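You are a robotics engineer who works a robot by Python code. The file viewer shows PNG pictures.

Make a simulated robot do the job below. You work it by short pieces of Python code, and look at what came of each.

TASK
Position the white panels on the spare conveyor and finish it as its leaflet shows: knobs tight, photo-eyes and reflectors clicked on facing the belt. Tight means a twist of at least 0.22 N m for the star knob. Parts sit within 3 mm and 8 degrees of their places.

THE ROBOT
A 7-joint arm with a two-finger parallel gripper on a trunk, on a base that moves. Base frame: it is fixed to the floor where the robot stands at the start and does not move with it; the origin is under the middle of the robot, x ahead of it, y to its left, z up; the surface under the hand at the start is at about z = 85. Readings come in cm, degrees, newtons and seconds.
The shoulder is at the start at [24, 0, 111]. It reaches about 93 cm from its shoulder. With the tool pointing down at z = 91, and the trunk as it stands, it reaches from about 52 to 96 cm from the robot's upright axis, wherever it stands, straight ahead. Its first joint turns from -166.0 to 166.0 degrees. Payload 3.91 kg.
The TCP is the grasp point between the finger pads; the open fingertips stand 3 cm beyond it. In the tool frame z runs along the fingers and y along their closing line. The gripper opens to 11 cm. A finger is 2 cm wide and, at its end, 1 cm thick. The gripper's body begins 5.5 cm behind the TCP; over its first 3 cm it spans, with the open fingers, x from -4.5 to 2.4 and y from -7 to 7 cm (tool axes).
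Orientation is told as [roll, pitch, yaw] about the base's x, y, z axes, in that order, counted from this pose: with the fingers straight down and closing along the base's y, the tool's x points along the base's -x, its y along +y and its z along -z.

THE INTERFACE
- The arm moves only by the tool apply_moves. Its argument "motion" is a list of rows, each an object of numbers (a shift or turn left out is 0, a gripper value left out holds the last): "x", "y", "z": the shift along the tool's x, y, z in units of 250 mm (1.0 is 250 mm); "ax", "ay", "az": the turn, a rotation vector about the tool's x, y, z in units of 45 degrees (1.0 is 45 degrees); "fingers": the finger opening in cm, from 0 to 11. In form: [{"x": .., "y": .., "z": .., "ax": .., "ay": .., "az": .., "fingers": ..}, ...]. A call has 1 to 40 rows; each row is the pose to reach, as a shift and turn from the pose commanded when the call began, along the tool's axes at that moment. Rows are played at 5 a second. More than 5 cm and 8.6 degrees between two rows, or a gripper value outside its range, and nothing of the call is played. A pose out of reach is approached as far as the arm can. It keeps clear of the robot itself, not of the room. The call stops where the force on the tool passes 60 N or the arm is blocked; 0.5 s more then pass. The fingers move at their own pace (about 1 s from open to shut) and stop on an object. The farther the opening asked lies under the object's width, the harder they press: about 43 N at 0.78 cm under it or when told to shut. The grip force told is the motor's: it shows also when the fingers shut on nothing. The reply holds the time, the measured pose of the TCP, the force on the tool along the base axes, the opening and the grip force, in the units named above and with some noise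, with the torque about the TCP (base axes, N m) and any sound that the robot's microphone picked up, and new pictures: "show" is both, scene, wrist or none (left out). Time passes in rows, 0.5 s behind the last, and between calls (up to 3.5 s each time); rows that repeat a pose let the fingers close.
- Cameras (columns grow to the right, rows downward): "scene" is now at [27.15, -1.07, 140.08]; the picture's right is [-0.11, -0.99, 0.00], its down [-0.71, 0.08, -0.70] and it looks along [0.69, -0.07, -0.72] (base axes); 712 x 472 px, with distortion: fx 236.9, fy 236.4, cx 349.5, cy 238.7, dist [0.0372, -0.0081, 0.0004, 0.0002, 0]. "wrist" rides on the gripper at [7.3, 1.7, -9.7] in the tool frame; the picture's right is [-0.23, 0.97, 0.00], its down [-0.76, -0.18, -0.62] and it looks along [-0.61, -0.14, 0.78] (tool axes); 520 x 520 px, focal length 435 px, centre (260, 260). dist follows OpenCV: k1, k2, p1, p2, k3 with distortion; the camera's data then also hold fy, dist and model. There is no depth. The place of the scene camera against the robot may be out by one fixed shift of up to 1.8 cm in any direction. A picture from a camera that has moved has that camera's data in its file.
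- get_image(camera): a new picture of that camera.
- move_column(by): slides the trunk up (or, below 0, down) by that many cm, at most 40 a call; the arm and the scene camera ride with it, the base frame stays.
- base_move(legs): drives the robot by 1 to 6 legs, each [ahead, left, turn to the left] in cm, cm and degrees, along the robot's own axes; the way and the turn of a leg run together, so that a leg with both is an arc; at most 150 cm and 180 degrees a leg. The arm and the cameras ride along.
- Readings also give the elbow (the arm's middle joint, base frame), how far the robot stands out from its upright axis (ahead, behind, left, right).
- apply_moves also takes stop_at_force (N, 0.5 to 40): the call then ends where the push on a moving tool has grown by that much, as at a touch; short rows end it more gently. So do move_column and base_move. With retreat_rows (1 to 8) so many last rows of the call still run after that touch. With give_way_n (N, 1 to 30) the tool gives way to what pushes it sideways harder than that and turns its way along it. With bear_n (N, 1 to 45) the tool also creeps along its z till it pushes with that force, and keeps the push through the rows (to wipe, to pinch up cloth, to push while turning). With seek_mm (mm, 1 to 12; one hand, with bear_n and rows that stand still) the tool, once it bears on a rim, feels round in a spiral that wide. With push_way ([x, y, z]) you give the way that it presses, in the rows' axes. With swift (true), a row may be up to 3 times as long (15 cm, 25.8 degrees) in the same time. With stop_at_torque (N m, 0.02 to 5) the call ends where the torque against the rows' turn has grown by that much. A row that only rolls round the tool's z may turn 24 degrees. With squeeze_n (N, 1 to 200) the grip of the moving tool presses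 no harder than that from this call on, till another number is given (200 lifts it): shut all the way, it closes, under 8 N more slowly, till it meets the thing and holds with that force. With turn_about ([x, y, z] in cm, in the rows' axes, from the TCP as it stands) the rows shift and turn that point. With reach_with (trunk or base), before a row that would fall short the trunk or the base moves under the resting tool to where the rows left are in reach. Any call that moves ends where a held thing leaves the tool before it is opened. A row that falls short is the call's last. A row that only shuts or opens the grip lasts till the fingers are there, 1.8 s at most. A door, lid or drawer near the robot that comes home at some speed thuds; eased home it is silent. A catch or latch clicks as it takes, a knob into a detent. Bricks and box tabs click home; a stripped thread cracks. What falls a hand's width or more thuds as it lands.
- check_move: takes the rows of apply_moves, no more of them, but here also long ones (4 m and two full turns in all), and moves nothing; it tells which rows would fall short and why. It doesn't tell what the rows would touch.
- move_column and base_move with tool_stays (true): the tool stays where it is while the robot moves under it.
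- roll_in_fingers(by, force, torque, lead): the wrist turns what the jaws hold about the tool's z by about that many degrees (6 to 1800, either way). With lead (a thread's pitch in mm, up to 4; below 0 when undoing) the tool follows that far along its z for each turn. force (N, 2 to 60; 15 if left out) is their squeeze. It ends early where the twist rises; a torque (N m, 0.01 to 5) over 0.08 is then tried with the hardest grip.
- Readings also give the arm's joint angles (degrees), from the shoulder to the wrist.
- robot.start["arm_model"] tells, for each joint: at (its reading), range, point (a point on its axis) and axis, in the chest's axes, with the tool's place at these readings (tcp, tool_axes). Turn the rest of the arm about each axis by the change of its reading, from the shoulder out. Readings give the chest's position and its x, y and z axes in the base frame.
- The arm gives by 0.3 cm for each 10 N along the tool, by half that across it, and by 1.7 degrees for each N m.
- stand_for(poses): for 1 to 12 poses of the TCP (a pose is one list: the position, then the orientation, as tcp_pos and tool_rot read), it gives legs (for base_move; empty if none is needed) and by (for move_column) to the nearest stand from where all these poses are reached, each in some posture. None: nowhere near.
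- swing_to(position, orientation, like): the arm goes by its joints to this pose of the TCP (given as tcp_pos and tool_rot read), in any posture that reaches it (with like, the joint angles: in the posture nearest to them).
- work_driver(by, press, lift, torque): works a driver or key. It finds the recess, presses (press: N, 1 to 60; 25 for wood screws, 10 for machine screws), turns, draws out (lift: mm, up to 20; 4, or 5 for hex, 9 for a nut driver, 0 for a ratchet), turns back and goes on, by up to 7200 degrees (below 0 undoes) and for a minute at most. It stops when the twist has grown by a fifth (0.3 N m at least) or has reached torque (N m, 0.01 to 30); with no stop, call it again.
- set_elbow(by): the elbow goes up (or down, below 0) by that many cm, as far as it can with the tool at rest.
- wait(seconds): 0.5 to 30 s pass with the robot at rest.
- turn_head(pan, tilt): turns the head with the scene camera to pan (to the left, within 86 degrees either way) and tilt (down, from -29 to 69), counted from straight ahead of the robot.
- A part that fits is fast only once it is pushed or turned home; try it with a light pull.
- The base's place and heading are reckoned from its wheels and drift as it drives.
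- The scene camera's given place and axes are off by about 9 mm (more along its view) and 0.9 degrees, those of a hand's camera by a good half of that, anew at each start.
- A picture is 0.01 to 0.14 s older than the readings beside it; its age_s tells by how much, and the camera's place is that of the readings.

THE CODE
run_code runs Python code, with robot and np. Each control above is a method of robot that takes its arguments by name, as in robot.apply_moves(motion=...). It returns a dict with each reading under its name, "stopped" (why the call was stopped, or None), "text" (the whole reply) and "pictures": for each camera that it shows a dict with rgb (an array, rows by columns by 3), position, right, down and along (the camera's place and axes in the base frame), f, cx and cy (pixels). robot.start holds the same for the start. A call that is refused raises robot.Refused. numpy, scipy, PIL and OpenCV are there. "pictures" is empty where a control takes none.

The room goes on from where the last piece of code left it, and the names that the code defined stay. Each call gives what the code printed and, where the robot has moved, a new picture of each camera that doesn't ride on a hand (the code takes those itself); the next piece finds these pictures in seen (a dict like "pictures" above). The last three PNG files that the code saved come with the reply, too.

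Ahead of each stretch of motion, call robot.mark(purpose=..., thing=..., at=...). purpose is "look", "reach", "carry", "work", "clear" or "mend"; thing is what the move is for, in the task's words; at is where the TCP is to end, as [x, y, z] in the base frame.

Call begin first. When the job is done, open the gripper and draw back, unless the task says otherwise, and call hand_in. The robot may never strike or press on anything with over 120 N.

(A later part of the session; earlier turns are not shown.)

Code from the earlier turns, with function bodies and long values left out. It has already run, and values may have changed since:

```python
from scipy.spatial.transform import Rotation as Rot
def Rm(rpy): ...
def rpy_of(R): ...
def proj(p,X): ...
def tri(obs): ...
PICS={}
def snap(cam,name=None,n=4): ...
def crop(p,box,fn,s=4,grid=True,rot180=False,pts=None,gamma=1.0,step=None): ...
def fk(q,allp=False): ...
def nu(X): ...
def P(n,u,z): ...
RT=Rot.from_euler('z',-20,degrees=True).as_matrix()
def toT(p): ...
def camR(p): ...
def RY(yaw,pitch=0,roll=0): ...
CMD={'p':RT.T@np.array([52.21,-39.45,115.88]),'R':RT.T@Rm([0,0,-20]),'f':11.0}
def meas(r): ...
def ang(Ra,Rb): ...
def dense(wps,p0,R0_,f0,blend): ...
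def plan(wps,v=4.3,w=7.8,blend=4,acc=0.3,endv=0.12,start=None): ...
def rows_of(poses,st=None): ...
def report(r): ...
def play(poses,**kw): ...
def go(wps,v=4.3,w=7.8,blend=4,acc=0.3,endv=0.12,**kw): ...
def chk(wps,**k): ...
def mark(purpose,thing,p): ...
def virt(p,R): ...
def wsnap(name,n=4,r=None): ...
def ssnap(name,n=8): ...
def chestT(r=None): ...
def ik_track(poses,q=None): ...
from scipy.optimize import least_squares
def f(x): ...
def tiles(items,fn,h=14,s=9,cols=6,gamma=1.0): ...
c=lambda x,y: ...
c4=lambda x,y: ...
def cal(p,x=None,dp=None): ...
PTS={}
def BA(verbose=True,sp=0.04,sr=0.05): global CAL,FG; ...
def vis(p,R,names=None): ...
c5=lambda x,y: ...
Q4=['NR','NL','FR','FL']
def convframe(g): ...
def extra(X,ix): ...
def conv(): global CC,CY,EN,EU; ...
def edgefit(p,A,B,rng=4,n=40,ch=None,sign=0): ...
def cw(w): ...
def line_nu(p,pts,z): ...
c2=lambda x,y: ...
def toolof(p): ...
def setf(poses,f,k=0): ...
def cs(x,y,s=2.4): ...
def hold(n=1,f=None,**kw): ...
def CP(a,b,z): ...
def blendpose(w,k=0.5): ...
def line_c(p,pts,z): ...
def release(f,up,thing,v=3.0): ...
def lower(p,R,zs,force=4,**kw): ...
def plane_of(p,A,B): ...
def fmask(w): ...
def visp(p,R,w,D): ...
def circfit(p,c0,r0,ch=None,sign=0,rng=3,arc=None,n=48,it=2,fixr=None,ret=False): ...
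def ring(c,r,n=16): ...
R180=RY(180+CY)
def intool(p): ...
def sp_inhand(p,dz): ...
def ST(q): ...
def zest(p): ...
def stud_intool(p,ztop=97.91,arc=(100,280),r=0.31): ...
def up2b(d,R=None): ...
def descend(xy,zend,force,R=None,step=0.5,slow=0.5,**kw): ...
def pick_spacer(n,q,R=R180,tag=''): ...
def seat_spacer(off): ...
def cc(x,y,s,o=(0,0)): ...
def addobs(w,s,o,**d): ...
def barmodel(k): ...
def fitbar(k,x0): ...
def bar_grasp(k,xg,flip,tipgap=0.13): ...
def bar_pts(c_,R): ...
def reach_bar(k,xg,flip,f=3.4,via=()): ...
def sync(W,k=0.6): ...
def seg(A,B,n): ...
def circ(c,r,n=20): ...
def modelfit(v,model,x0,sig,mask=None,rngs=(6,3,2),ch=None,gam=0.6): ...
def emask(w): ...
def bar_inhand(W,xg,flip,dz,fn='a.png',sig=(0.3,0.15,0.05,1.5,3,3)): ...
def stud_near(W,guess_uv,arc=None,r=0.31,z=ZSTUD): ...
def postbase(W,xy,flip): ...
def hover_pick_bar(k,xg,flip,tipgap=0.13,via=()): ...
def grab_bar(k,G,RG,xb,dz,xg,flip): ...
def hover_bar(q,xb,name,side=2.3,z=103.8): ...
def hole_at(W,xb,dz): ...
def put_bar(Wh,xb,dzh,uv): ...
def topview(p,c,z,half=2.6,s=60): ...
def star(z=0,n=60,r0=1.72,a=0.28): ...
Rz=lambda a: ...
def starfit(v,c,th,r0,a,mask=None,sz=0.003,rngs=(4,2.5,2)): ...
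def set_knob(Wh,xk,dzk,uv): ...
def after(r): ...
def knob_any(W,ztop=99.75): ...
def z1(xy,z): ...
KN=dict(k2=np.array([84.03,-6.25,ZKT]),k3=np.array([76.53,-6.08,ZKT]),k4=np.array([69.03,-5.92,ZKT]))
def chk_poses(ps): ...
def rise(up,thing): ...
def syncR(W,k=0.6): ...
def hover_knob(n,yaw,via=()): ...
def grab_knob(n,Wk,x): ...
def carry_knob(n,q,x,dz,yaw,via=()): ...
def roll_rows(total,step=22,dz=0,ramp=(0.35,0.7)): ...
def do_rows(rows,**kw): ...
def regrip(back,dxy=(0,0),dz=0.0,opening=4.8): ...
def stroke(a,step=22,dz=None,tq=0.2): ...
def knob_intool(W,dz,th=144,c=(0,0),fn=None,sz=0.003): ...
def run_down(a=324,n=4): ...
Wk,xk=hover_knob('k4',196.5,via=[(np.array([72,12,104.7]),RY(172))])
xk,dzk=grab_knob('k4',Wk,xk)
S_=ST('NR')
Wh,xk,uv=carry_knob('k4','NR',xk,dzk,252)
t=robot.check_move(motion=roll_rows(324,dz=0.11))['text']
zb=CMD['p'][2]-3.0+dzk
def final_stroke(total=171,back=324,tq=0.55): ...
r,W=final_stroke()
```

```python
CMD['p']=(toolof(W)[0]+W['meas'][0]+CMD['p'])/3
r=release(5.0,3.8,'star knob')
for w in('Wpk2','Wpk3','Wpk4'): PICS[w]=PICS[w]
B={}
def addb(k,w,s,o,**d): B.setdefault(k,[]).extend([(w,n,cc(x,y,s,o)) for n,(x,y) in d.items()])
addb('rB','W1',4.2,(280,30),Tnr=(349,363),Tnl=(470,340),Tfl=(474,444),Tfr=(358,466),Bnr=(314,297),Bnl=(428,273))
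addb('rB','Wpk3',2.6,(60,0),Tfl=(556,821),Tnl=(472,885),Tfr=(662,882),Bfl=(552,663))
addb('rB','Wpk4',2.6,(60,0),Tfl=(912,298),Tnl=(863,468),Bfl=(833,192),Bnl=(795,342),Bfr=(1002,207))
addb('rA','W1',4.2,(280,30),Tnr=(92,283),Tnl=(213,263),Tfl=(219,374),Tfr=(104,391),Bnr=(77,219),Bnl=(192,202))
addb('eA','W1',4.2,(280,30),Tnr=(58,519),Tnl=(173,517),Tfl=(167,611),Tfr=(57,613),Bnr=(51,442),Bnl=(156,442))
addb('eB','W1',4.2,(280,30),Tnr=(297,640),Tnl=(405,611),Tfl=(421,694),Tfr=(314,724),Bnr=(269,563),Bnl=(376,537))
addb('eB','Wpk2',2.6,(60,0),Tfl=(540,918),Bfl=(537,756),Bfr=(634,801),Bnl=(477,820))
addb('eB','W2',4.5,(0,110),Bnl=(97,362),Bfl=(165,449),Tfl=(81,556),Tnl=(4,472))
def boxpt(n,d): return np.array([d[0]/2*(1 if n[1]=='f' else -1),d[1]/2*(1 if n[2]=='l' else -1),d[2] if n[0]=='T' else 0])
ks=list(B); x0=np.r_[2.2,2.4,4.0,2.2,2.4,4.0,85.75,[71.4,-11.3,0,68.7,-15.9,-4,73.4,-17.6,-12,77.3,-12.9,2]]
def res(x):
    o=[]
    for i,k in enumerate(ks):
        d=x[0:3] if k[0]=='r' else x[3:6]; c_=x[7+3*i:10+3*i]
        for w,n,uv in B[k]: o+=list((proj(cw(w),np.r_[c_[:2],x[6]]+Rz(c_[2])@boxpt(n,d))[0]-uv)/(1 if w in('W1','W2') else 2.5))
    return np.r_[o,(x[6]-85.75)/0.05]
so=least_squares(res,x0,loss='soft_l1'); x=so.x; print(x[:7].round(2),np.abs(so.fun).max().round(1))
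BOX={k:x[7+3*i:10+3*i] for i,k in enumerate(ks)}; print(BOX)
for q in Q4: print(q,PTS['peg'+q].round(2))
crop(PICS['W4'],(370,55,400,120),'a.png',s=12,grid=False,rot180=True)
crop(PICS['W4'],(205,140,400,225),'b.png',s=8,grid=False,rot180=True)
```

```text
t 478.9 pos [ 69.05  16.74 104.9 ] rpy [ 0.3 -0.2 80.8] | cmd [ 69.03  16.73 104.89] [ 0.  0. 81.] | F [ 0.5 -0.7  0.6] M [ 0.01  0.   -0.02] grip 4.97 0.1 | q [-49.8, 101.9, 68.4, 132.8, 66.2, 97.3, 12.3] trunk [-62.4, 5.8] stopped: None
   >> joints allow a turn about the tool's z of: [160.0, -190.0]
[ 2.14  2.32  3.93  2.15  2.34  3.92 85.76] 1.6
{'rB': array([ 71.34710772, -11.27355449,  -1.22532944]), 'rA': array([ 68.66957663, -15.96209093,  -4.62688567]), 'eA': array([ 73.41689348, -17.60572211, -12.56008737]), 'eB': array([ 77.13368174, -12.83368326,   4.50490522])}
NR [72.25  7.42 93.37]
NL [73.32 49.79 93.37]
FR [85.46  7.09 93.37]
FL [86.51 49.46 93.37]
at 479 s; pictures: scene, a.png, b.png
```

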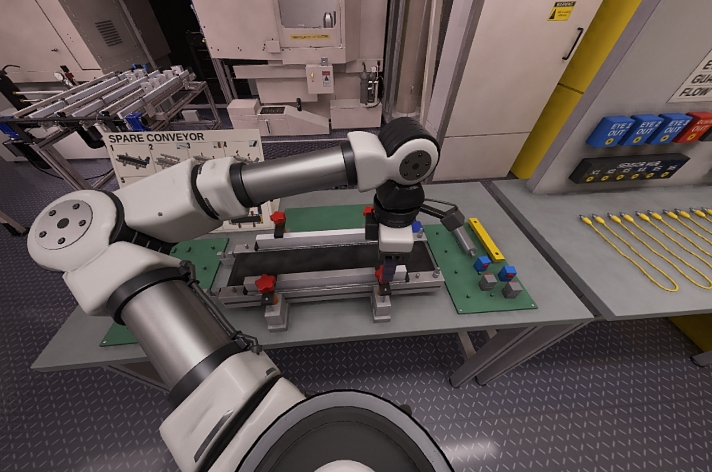

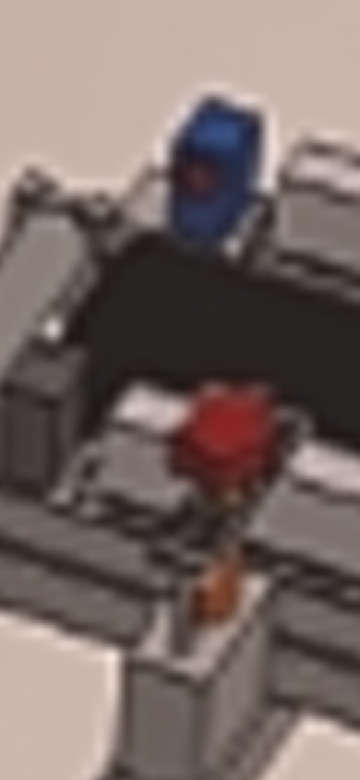

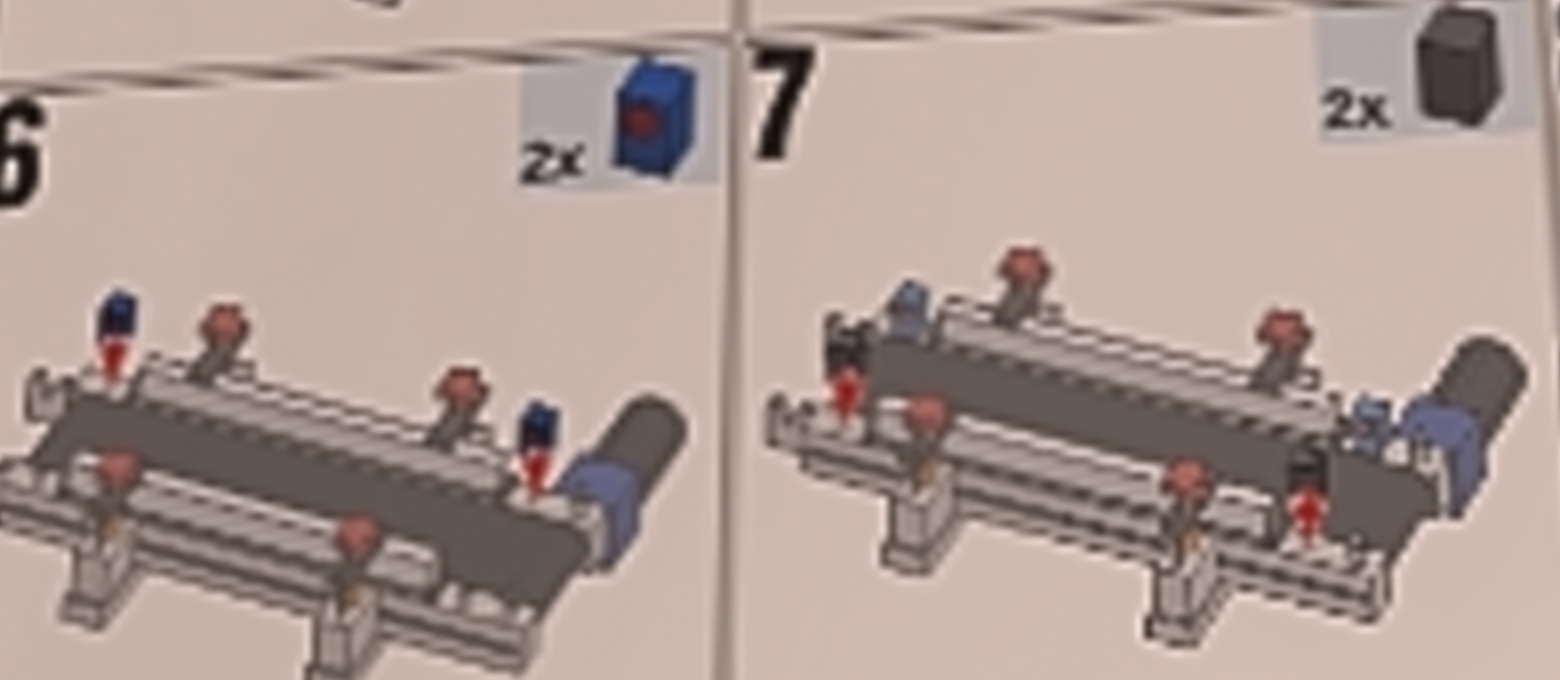

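```python
BD,BW,BH=2.18,2.36,3.96; ZBT=85.76+BH; ZBG=90.65
a_,b_=BD/2,BW/2
BOXM=seg((-a_,-b_,0),(a_,-b_,0),12)+seg((-a_,b_,0),(a_,b_,0),12)+seg((-a_,-b_,0),(-a_,b_,0),14)+seg((a_,-b_,0),(a_,b_,0),14)+seg((-a_,-b_,-BH),(-a_,b_,-BH),14)+seg((-a_,-b_,-0.1),(-a_,-b_,-BH),14)+seg((-a_,b_,-0.1),(-a_,b_,-BH),10)
def box_intool(W,dz,fn='a.png',box=(150,60,370,300),x0=(0,0)):
    v=intool(W); best=None
    for dx in(0,-0.12,0.12,-0.25,0.25):
        for dy in(0,-0.15,0.15):
            out=modelfit(v,BOXM,[x0[0]+dx,x0[1]+dy,dz,0,0,0],(0.3,0.3,0.01,0.3,0.5,3),emask(W['grip']),rngs=(4,2.5,2)); sc=out[2]/(0.35+out[1])
            if best is None or sc>best[0]: best=(sc,out)
    x,e,n,pts=best[1]; print('box in tool',x.round(2),round(e,2),n,'kin dz',round(dz,2))
    if fn: crop(W,box,fn,s=4,gamma=0.7,pts=pts)
    return x
def hover_box(k,thing,via=(),ztop=104.8):
    G=np.r_[BOX[k][:2],ZBG]; R=RY(180+BOX[k][2]); mark('reach',thing,G)
    play(setf(plan(list(via)+[(np.r_[G[:2],ztop-2],R),(G+[0,0,3.4],R)],blend=5,endv=0.1,acc=0.25),3.8))
    W=wsnap('Wp'+k); print(toolof(W)[0].round(2),rpy_of(toolof(W)[1]).round(2)); sync(W,0.5); syncR(W)
    return W,box_intool(W,ZBT-zest(W))
Wb,xb=hover_box('eB','photo-eye',via=[(np.array([71,6,104.9]),RY(115))])
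```

```text
t 483.0 pos [ 77.17 -12.91  94.04] rpy [  -0.3   -0.2 -175.5] | cmd [ 77.13 -12.83  94.05] [   0.     0.  -175.5] | F [-0.   0.4 -0.3] M [-0.02  0.02  0.  ] grip 3.77 0.1 | q [2.0, 104.3, 99.4, 90.1, 75.2, 81.0, -94.2] trunk [-62.4, 5.8] stopped: None
   >> joints allow a turn about the tool's z of: [260.0, -80.0]
[ 77.17 -12.82  93.93] [  -0.39   -0.33 -175.54]
sync [ 0.04 -0.03 -0.06]
syncR [ 0.37  0.36 -0.04]
box in tool [-0.05 -0.04 -4.29 -0.08  0.22  1.48] 0.15 88 kin dz -4.29
at 483 s; pictures: scene, a.png
```

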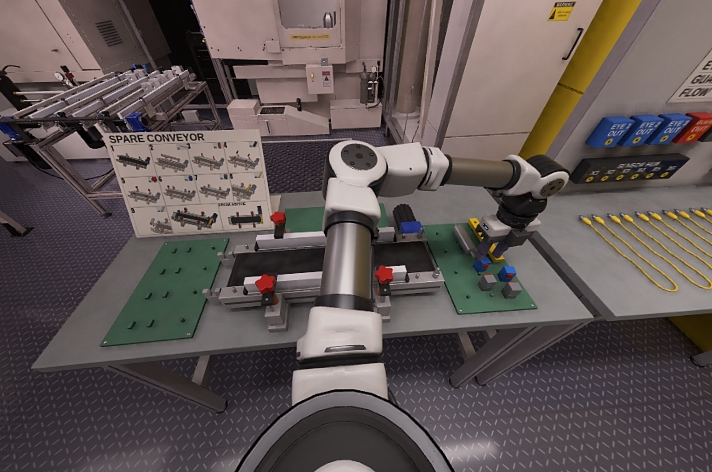

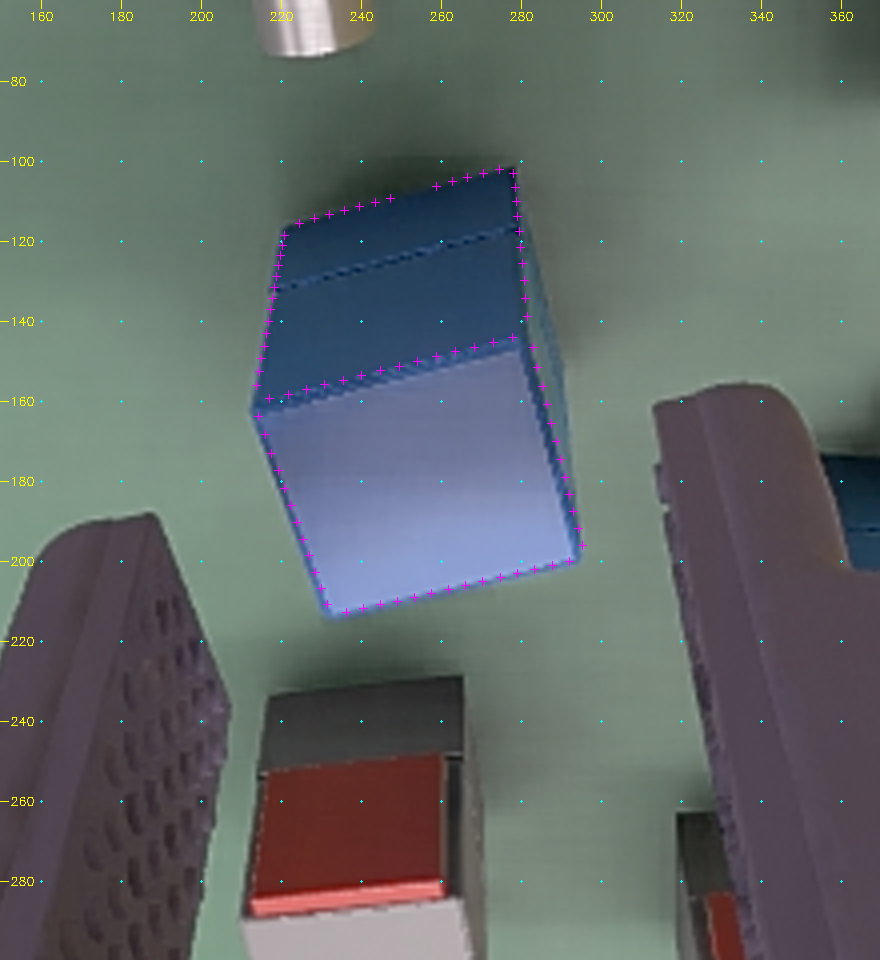

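```python
def grab_box(k,W,x):
    x0=hole_at(W,x,ZBT-zest(W)); assert np.abs(x0[:2]).max()<0.45
    p0=CMD['p'].copy(); d=up2b(x0[:2]); R=RY(rpy_of(CMD['R'])[2]+x[5]); dzz=p0[2]-ZBG
    r=play([(p0+d*min(1,t*2.5)-[0,0,dzz*t],R,CMD['f']) for t in(0.13,0.27,0.41,0.55,0.69,0.82,0.93,1.0)],stop_at_force=5); assert r['stopped'] is None
    r=hold(1,0.0,squeeze_n=200); assert 2.15<r['grip_width']<2.5
    W=wsnap('Wg'+k); dz=ZBT-zest(W); x=box_intool(W,dz,fn=None); print(rpy_of(toolof(W)[1]).round(2)); return x,dz
def carry_box(k,q,thing,x,dz,zt=106.2,via=()):
    H=np.r_[PTS['peg'+q][:2],102.6]-up2b(x[:2],R180); mark('carry',thing,np.r_[H[:2],96.9])
    go([(np.r_[CMD['p'][:2],zt],None)]+list(via)+[(np.r_[H[:2],zt],R180),(H,R180)],blend=[6]+[5]*len(via)+[1.7],acc=0.25)
    W=wsnap('Wh'+k); x=box_intool(W,dz,fn=None); p=cal(W); uv=proj(p,PTS['peg'+q])[0]; print('pred',uv.round(1),toolof(W)[0].round(2),rpy_of(toolof(W)[1]).round(2))
    v=intool(W); pts=proj(v,np.array([Rot.from_euler('xyz',x[3:],degrees=True).apply(m[0])+x[:3] for m in BOXM[::3]]))
    crop(W,(170,60,350,290),'a.png',s=4.5,pts=np.vstack([pts,proj(p,ring(PTS['peg'+q],0.27,8))]),gamma=0.8); return W,x,uv
xb,dzb=grab_box('eB',Wb,xb)
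Wh,xb,uv=carry_box('eB','FL','photo-eye',xb,dzb)
```

```text
t 485.0 pos [ 77.12 -12.8   90.57] rpy [   0.    -0.1 -174.1] | cmd [ 77.2  -12.8   90.65] [   0.    0. -174.] | F [ 0.1  0.5 -0.1] M [-0.05  0.04 -0.02] grip 3.77 0.0 | q [2.1, 102.0, 102.0, 90.9, 77.8, 78.0, -96.4] trunk [-62.4, 5.8] stopped: None
   >> joints allow a turn about the tool's z of: [270.0, -80.0]
t 485.8 pos [ 77.12 -12.8   90.56] rpy [   0.1   -0.1 -174.1] | cmd [ 77.2  -12.8   90.65] [   0.    0. -174.] | F [-0.   0.4  0.4] M [0.03 0.01 0.  ] grip 2.26 42.7 | q [2.1, 102.0, 102.0, 90.9, 77.8, 78.0, -96.4] trunk [-62.4, 5.8] stopped: None
   >> mean force: [0.08, -0.1, 0.17]
   >> joints allow a turn about the tool's z of: [270.0, -80.0]
box in tool [-0.05  0.01 -0.86 -0.05  0.08  0.4 ] 0.25 47 kin dz -0.87
[  -0.07   -0.19 -173.95]
t 490.6 pos [ 86.56  49.76 102.36] rpy [  0.1   0.  178.8] | cmd [ 86.46  49.47 102.6 ] [  0.    0.  178.6] | F [-0.2  0.5 -0.4] M [-0.01 -0.    0.  ] grip 2.26 42.9 | q [-73.2, 99.9, 81.8, 94.5, 79.3, 97.3, -21.4] trunk [-62.4, 5.8] stopped: None
   >> joints allow a turn about the tool's z of: [190.0, -150.0]
box in tool [-0.01 -0.03 -0.86 -0.03  0.88 -0.36] 0.14 48 kin dz -0.87
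pred [263.5 129.4] [ 86.6   49.7  102.24] [  0.05  -0.12 178.64]
at 491 s; pictures: scene, a.png
```

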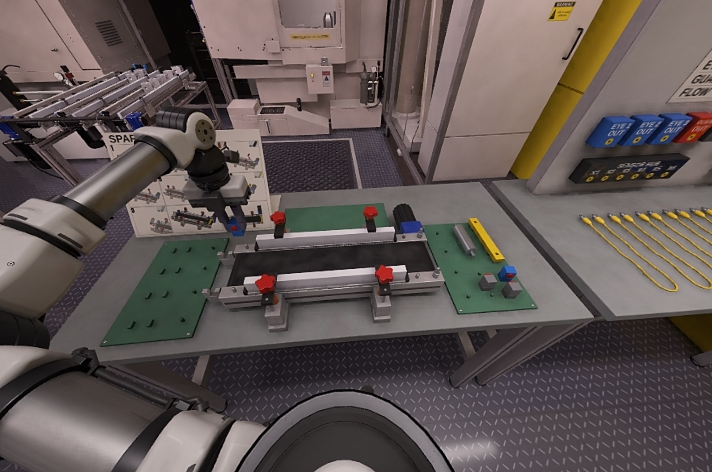

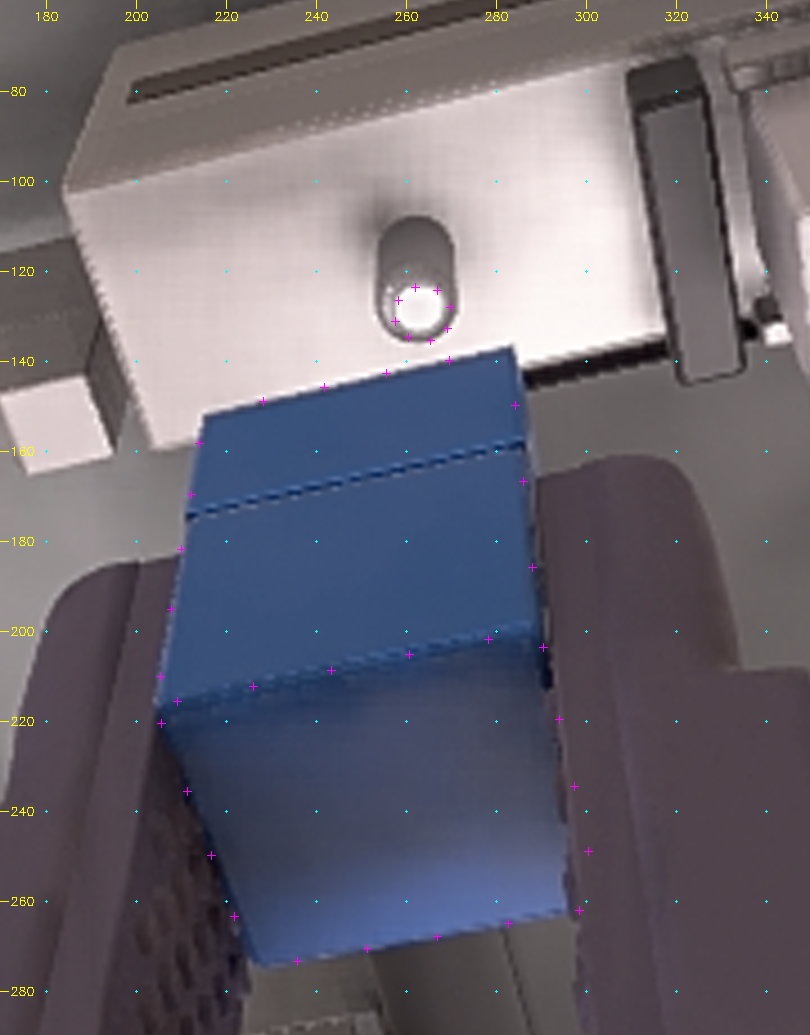

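```python
CMD['R']=Rot.from_rotvec(np.radians([-0.2,-0.1,0])).as_matrix()@CMD['R']
def zm(W): return (toolof(W)[0][2]+W['meas'][0][2])/2
def aim_box(Wh,x,uv):
    CMD['p']=(toolof(Wh)[0]+Wh['meas'][0])/2; Wh['cmd']=(CMD['p'].copy(),CMD['R'])
    bot=x[:3]+Rot.from_euler('xyz',x[3:],degrees=True).apply([0,0,-BH])
    cS,v=stud_near(Wh,uv,r=0.24,z=93.38); off=cS-bot; print('peg',cS.round(2),proj(v,cS).round(1),'bottom',bot.round(2),'move',up2b(off).round(2))
    return CMD['p']+up2b(off),92.03-bot[2]
def lower_box(xy,zseat,force=8):
    zs=list(np.arange(CMD['p'][2]-0.5,zseat+1.9,-0.5))+list(np.arange(zseat+1.65,zseat-0.2,-0.2))
    r=lower(xy,R180,zs,force)
    if r['stopped']: CMD['p'][:2]=xy[:2]
    W=wsnap('Wsx'); print('above seat',round(zm(W)-zseat,2)); crop(W,(140,60,380,300),'a.png',s=3.6,gamma=0.8); return r,W
xy,zseat=aim_box(Wh,xb,(262.8,128.4))
r,W=lower_box(xy,zseat)
```

```text
peg [ 0.02  0.21 -8.92] [[262.8 127.9]] bottom [-0.07 -0.03 -4.82] move [-0.09 -0.24  0.  ]
t 493.9 pos [86.48 49.42 97.87] rpy [ -0.6  -0.1 178.9] | cmd [86.48 49.42 97.87] [  0.    0.  178.6] | F [-1.3  3.   0.2] M [ 0.12  0.05 -0.03] grip 2.26 43.1 | q [-73.5, 97.1, 85.4, 97.1, 82.9, 93.9, -22.8] trunk [-62.4, 5.8] stopped: stopped in row 14: the force on the tool changed by as much as was asked; the commanded pose now lies on the row's line, as far along as the tool got
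   >> joints allow a turn about the tool's z of: [190.0, -150.0]
   >> stopped in row 14: the force on the tool changed by as much as was asked; the commanded pose now lies on the row's line, as far along as the tool got
above seat 0.95
at 494 s; pictures: scene, a.png
```

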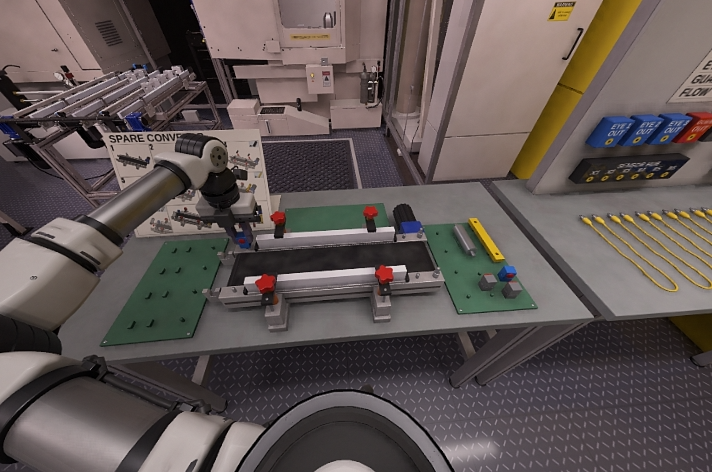

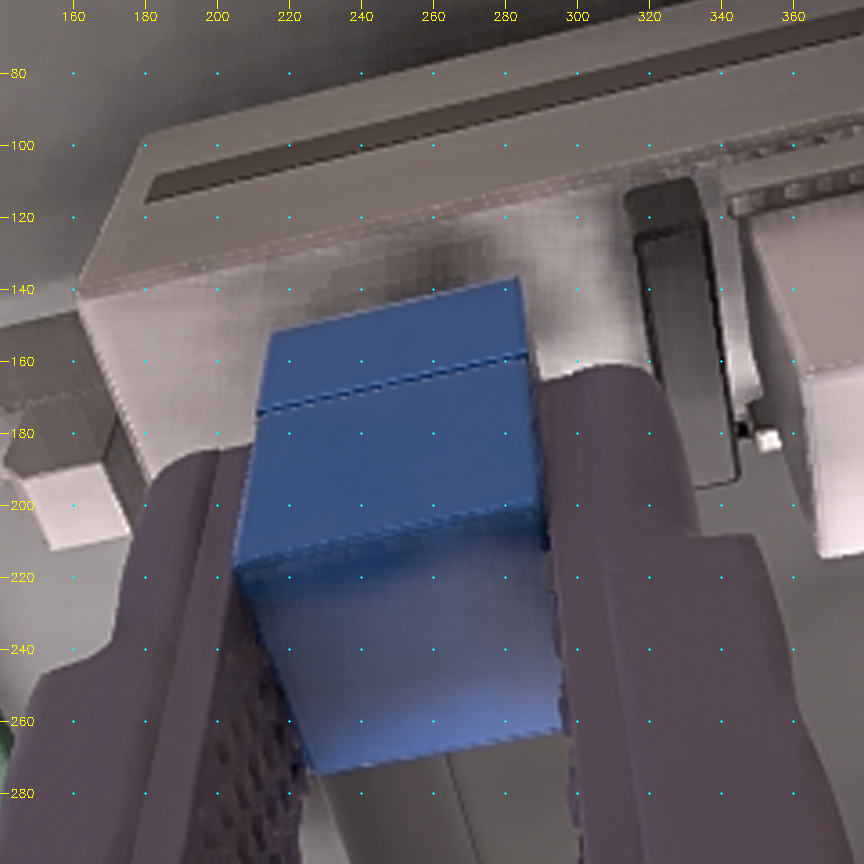

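```python
CMD['R']=Rot.from_rotvec(np.radians([0.3,0.1,0])).as_matrix()@CMD['R']
def press_box(zseat,dxy=(0,0),force=28,over=0.55):
    xy=CMD['p']+[dxy[0],dxy[1],0]; mark('work',THING,np.r_[xy[:2],zseat])
    zs=list(np.arange(CMD['p'][2]-0.12,zseat-over,-0.16))
    r=lower(xy,R180,zs,force)
    if r['stopped']: CMD['p'][:2]=xy[:2]
    W=wsnap('Wsx'); print('above seat',round(zm(W)-zseat,2)); crop(W,(140,60,380,300),'a.png',s=3.6,gamma=0.8); return r,W
THING='photo-eye'
r,W=press_box(zseat,(-0.02,0.07))
```

```text
t 496.1 pos [86.53 49.45 96.8 ] rpy [  0.    0.  178.4] | cmd [86.47 49.56 96.31] [  0.    0.  178.6] | F [3.7 5.5 7.6] M [0.13 0.04 0.01] grip 2.26 42.8 | q [-73.7, 96.1, 86.2, 97.2, 83.5, 93.0, -22.3] trunk [-62.4, 5.8] stopped: None
   >> joints allow a turn about the tool's z of: [190.0, -150.0]
   >> heard: snap
above seat -0.04
at 496 s; pictures: scene, a.png
```

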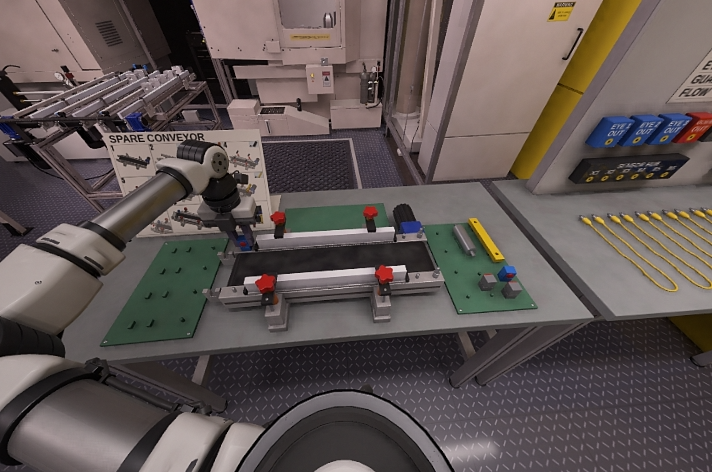

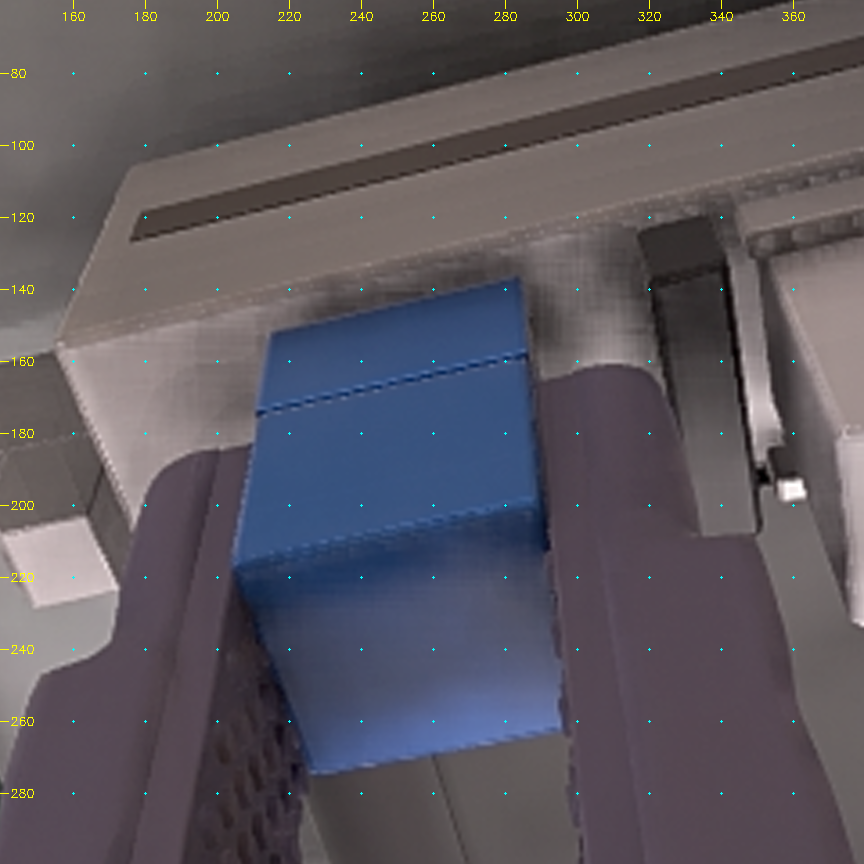

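```python
def pull_check(r,target=5.0):
    F=RT.T@np.array(r['force']); up=(F[2]+target)*0.03; p0=CMD['p'].copy(); side=np.r_[np.clip(F[:2]*0.012,-0.08,0.08),0]
    r=play([(p0+side*t+[0,0,up*t],CMD['R'],CMD['f']) for t in(0.4,0.75,1.0,1.0)]); return r
r=pull_check(r)
W=wsnap('Wsx'); print('above seat',round(zm(W)-zseat,2))
```

```text
t 497.0 pos [86.54 49.45 96.8 ] rpy [  0.   -0.1 178.4] | cmd [86.52 49.62 96.69] [  0.    0.  178.6] | F [-1.7  2.4  0. ] M [0.12 0.05 0.04] grip 2.26 43.1 | q [-73.7, 96.1, 86.2, 97.1, 83.4, 93.1, -22.2] trunk [-62.4, 5.8] stopped: None
   >> joints allow a turn about the tool's z of: [190.0, -150.0]
above seat -0.06
at 497 s; pictures: scene
```

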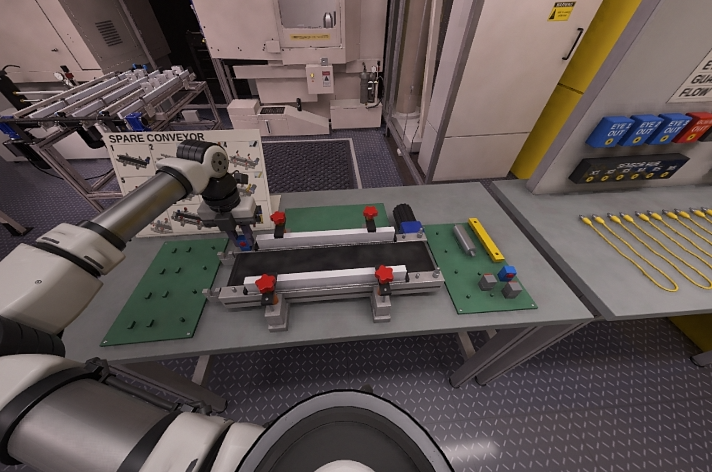

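```python
def pull_check(r,target=4.5):
    F=RT.T@np.array(r['force']); up=(F[2]+target)*0.048; p0=CMD['p'].copy(); side=np.r_[np.clip(F[:2]*0.012,-0.08,0.08),0]
    r=play([(p0+side*t+[0,0,up*t],CMD['R'],CMD['f']) for t in(0.4,0.75,1.0,1.0,1.0)]); return r
r=pull_check(r)
W=wsnap('Wsx'); print('above seat',round(zm(W)-zseat,2)); crop(W,(140,60,380,300),'a.png',s=3.6,gamma=0.8)
```

```text
t 498.1 pos [86.53 49.45 96.8 ] rpy [  0.1   0.  178.4] | cmd [86.5  49.65 96.9 ] [  0.    0.  178.6] | F [ 0.3  1.7 -4.3] M [0.13 0.02 0.  ] grip 2.26 43.0 | q [-73.9, 96.1, 86.2, 97.3, 83.4, 93.0, -22.3] trunk [-62.4, 5.8] stopped: None
   >> mean force: [0.93, 1.93, -3.95]
   >> joints allow a turn about the tool's z of: [190.0, -150.0]
above seat -0.06
at 498 s; pictures: scene, a.png
```

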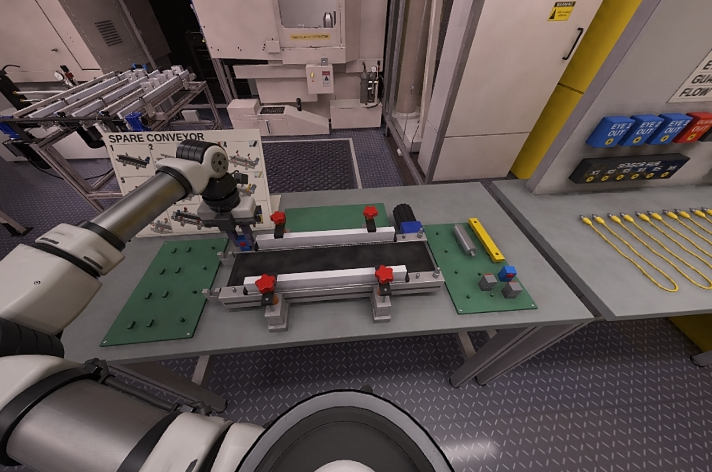

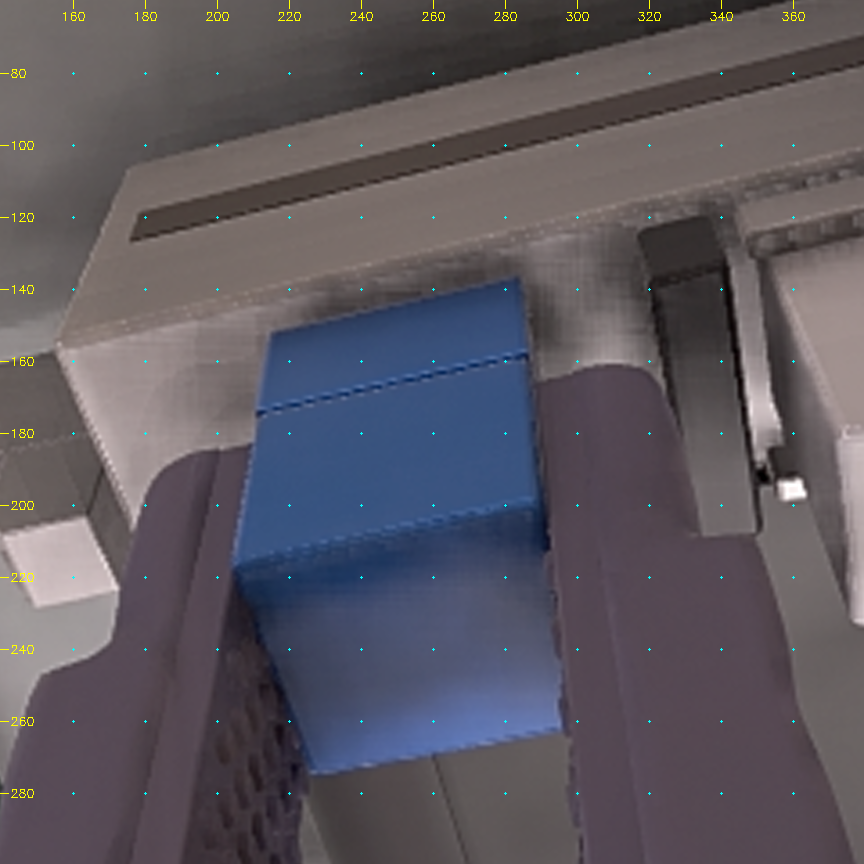

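```python
CMD['p'][:2]=(toolof(W)[0][:2]+W['meas'][0][:2]+CMD['p'][:2])/3
r=release(3.2,7.3,'photo-eye')
Wb,xb=hover_box('eA','photo-eye')
```

```text
t 500.4 pos [ 86.34  49.49 104.16] rpy [  0.1  -0.1 178.4] | cmd [ 86.49  49.49 104.2 ] [  0.    0.  178.6] | F [-0.1 -0.  -0.4] M [-0.02  0.   -0.03] grip 3.14 0.1 | q [-73.2, 101.7, 80.7, 94.1, 77.5, 98.3, -21.2] trunk [-62.4, 5.8] stopped: None
   >> joints allow a turn about the tool's z of: [190.0, -150.0]
t 505.3 pos [ 73.25 -17.77  94.32] rpy [  0.2   0.  167.5] | cmd [ 73.42 -17.61  94.05] [  0.    0.  167.4] | F [-0.4 -0.   0.3] M [-0.    0.04 -0.04] grip 3.76 0.1 | q [9.2, 103.1, 98.2, 87.6, 76.6, 82.4, -82.5] trunk [-62.4, 5.8] stopped: None
   >> joints allow a turn about the tool's z of: [250.0, -100.0]
[ 73.22 -17.81  94.4 ] [  0.17   0.15 167.55]
sync [-0.19 -0.18  0.31]
syncR [-0.2  -0.11  0.11]
box in tool [-0.13 -0.2  -4.54 -0.12  1.02  0.45] 0.23 89 kin dz -4.54
at 505 s; pictures: scene, a.png
```

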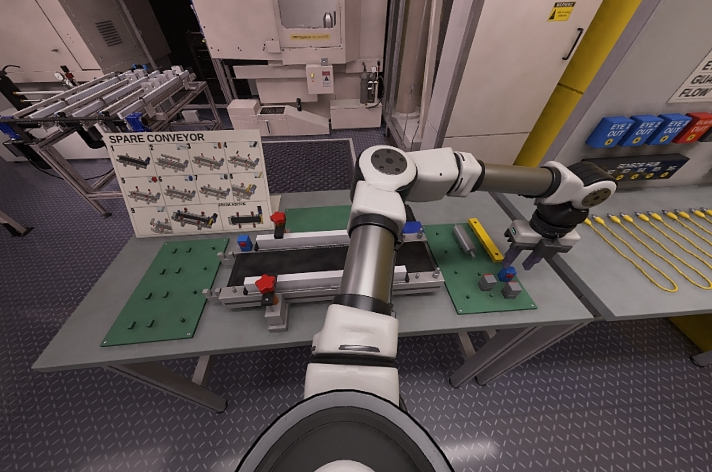

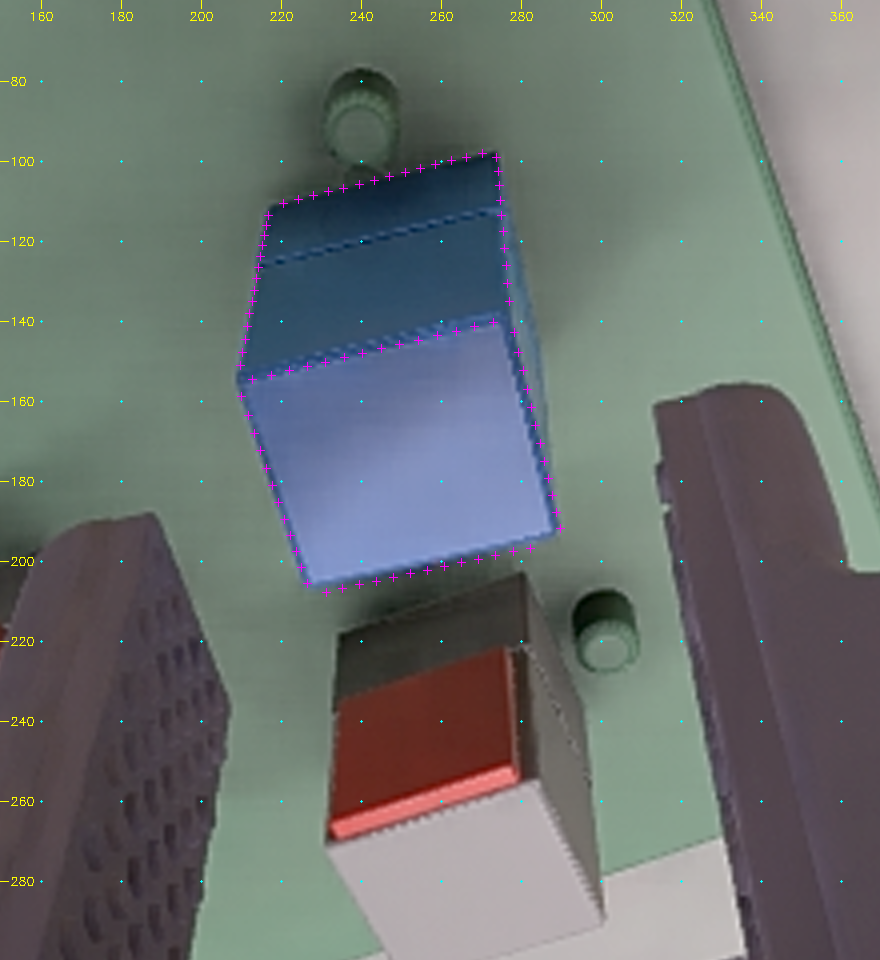

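```python
def zest(p):
    zs=[toolof(p)[0][2],p['meas'][0][2]]
    if abs(p['cmd'][0][2]-np.mean(zs))<0.15: zs.append(p['cmd'][0][2])
    return np.mean(zs)
sync(Wb,0.8)
xb=box_intool(Wb,ZBT-zest(Wb),fn=None)
xb,dzb=grab_box('eA',Wb,xb)
Wh,xb,uv=carry_box('eA','FR','photo-eye',xb,dzb,zt=104.6)
```

```text
sync [-0.09 -0.09  0.15]
box in tool [-0.16 -0.2  -4.64 -0.06 -0.08  0.9 ] 0.3 90 kin dz -4.64
t 507.5 pos [ 73.55 -17.58  90.65] rpy [  0.1   0.1 168.3] | cmd [ 73.45 -17.61  90.65] [  0.    0.  168.4] | F [ 0.2 -0.5  0.6] M [ 0.03 -0.03 -0.04] grip 3.76 0.1 | q [9.3, 100.5, 100.8, 88.2, 79.0, 79.5, -83.7] trunk [-62.4, 5.8] stopped: None
   >> joints allow a turn about the tool's z of: [250.0, -90.0]
t 508.2 pos [ 73.54 -17.57  90.65] rpy [  0.1   0.1 168.3] | cmd [ 73.45 -17.61  90.65] [  0.    0.  168.4] | F [-0.3 -0.1 -0.2] M [-0.   -0.02 -0.01] grip 2.29 43.3 | q [9.3, 100.5, 100.8, 88.2, 79.0, 79.5, -83.7] trunk [-62.4, 5.8] stopped: None
   >> mean force: [-0.03, 0.06, 0.12]
   >> joints allow a turn about the tool's z of: [250.0, -90.0]
box in tool [-0.03 -0.   -0.96 -0.02  0.31 -0.72] 0.19 49 kin dz -0.96
[  0.16   0.03 168.21]
t 511.4 pos [ 85.38   7.05 102.58] rpy [  0.3   0.  178.5] | cmd [ 85.43   7.09 102.6 ] [  0.    0.  178.6] | F [ 0.1 -0.2 -0.4] M [ 0.01 -0.02 -0.01] grip 2.29 43.2 | q [-28.0, 108.8, 87.9, 98.8, 70.9, 88.8, -69.5] trunk [-62.4, 5.8] stopped: None
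   >> joints allow a turn about the tool's z of: [240.0, -110.0]
box in tool [-0.05 -0.01 -0.96 -0.03 -0.03 -0.26] 0.2 49 kin dz -0.96
pred [257.3 128. ] [ 85.5    7.11 102.49] [  0.31  -0.01 178.41]
at 511 s; pictures: scene, a.png
```

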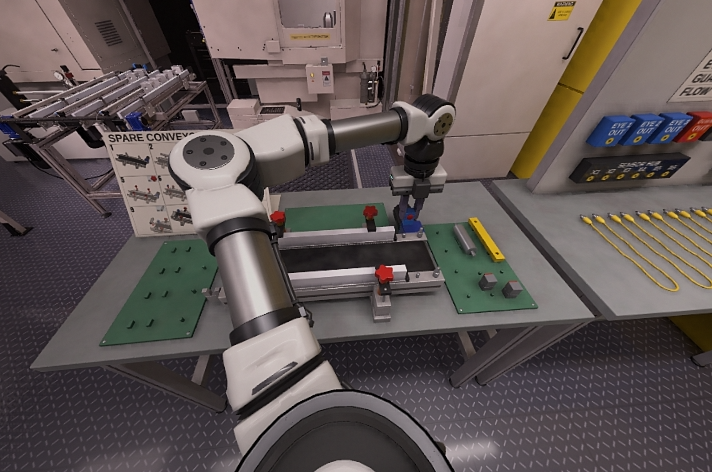

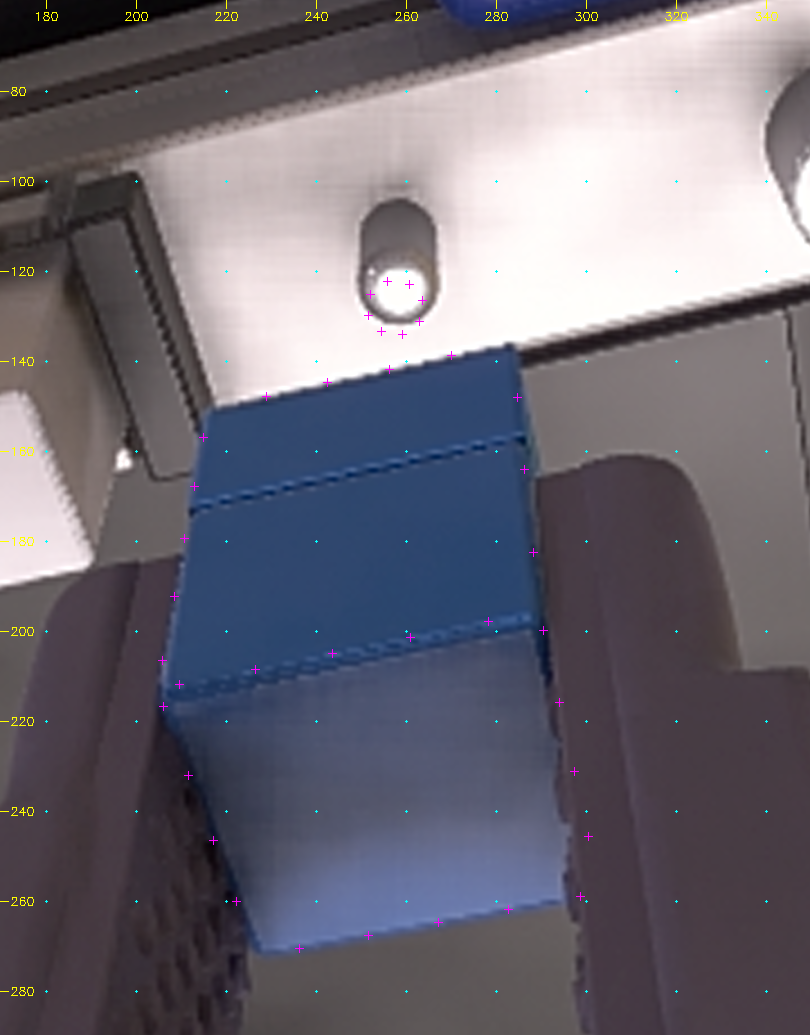

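```python
def fit_box(Wh,xb,uv,thing):
    global THING,zseat; THING=thing
    xy,zseat=aim_box(Wh,xb,uv)
    zs=list(np.arange(CMD['p'][2]-0.5,zseat+1.9,-0.5))+[zseat+1.7,zseat+1.45,zseat+1.25,zseat+1.08]
    r=lower(xy,R180,zs,8)
    if r['stopped']: CMD['p'][:2]=xy[:2]
    z=meas(r)[0][2]; print('above seat',round(z-zseat,2)); assert z-zseat<1.3,'on the peg top'
    F=RT.T@np.array(r['force'])
    r,W=press_box(zseat,np.clip(F[:2]*0.02,-0.08,0.08),over=0.45)
    assert 'snap' in r['text'] or 'click' in r['text'],'no click'
    r=pull_check(r); W=wsnap('Wsx'); print('above seat',round(zm(W)-zseat,2)); crop(W,(140,60,380,300),'a.png',s=3.6,gamma=0.8)
    return r,W
r,W=fit_box(Wh,xb,(258.3,124.2),'photo-eye')
```

```text
peg [-0.1   0.05 -9.16] [[258.5 124.2]] bottom [-0.05 -0.01 -4.92] move [ 0.05 -0.07  0.  ]
t 514.0 pos [85.47  7.18 98.05] rpy [  0.3   0.  178.5] | cmd [85.48  7.01 98.03] [  0.    0.  178.6] | F [-0.9 -0.1  0. ] M [-0.    0.04  0.01] grip 2.29 43.1 | q [-27.8, 105.1, 91.2, 100.6, 75.2, 85.8, -70.7] trunk [-62.4, 5.8] stopped: None
   >> joints allow a turn about the tool's z of: [240.0, -110.0]
above seat 1.1
t 516.2 pos [85.41  7.09 96.91] rpy [  0.2   0.  178.5] | cmd [85.47  7.01 96.63] [  0.    0.  178.6] | F [-2.8  0.3  1.5] M [ 0.08  0.03 -0.02] grip 2.29 43.0 | q [-27.6, 104.3, 92.3, 101.0, 76.3, 84.9, -71.0] trunk [-62.4, 5.8] stopped: None
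   >> joints allow a turn about the tool's z of: [240.0, -110.0]
   >> heard: snap
above seat -0.06
t 517.3 pos [85.42  7.08 96.91] rpy [  0.2  -0.1 178.5] | cmd [85.43  7.01 96.92] [  0.    0.  178.6] | F [-4.1  2.5 -3.1] M [ 0.04 -0.17  0.01] grip 2.29 42.6 | q [-27.5, 104.4, 92.3, 100.9, 76.2, 85.0, -71.0] trunk [-62.4, 5.8] stopped: None
   >> mean force: [-3.28, 2.87, -1.38]
   >> joints allow a turn about the tool's z of: [240.0, -110.0]
above seat -0.07
at 517 s; pictures: scene, a.png
```

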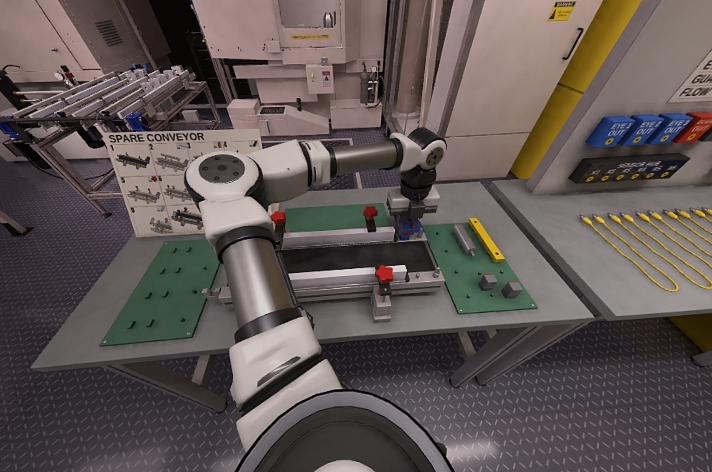

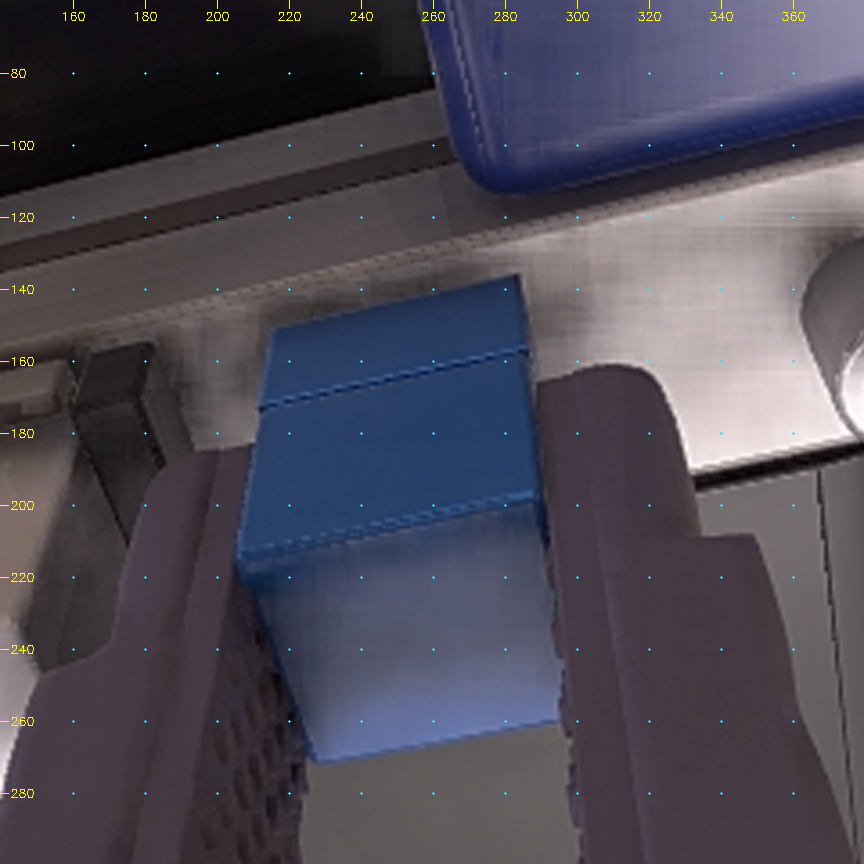

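```python
CMD['p'][:2]=(toolof(W)[0][:2]+W['meas'][0][:2]+CMD['p'][:2])/3
r=release(3.2,4.5,'photo-eye')
Wb,xb=hover_box('rB','reflector',ztop=103.3)
```

```text
t 519.6 pos [ 85.48   7.17 101.34] rpy [  0.2   0.  178.5] | cmd [ 85.43   7.04 101.42] [  0.    0.  178.6] | F [-0.2  0.2 -0.3] M [ 0.02 -0.   -0.01] grip 3.17 0.0 | q [-27.9, 107.6, 88.6, 99.3, 72.3, 88.4, -69.8] trunk [-62.3, 5.9] stopped: None
   >> joints allow a turn about the tool's z of: [240.0, -110.0]
t 522.2 pos [ 71.21 -11.34  94.09] rpy [  0.1   0.  178.5] | cmd [ 71.35 -11.27  94.05] [  0.    0.  178.8] | F [-0.3  0.1 -0.4] M [ 0.   -0.01 -0.02] grip 3.78 0.1 | q [-0.9, 105.9, 97.4, 102.5, 75.8, 79.5, -97.8] trunk [-62.3, 5.9] stopped: None
   >> joints allow a turn about the tool's z of: [270.0, -80.0]
[ 71.05 -11.34  94.09] [  0.21  -0.12 178.42]
sync [-0.21 -0.07  0.04]
syncR [-0.21  0.12 -0.35]
box in tool [-0.2  -0.09 -4.49  0.29 -0.   -0.37] 0.21 90 kin dz -4.36
at 522 s; pictures: scene, a.png
```

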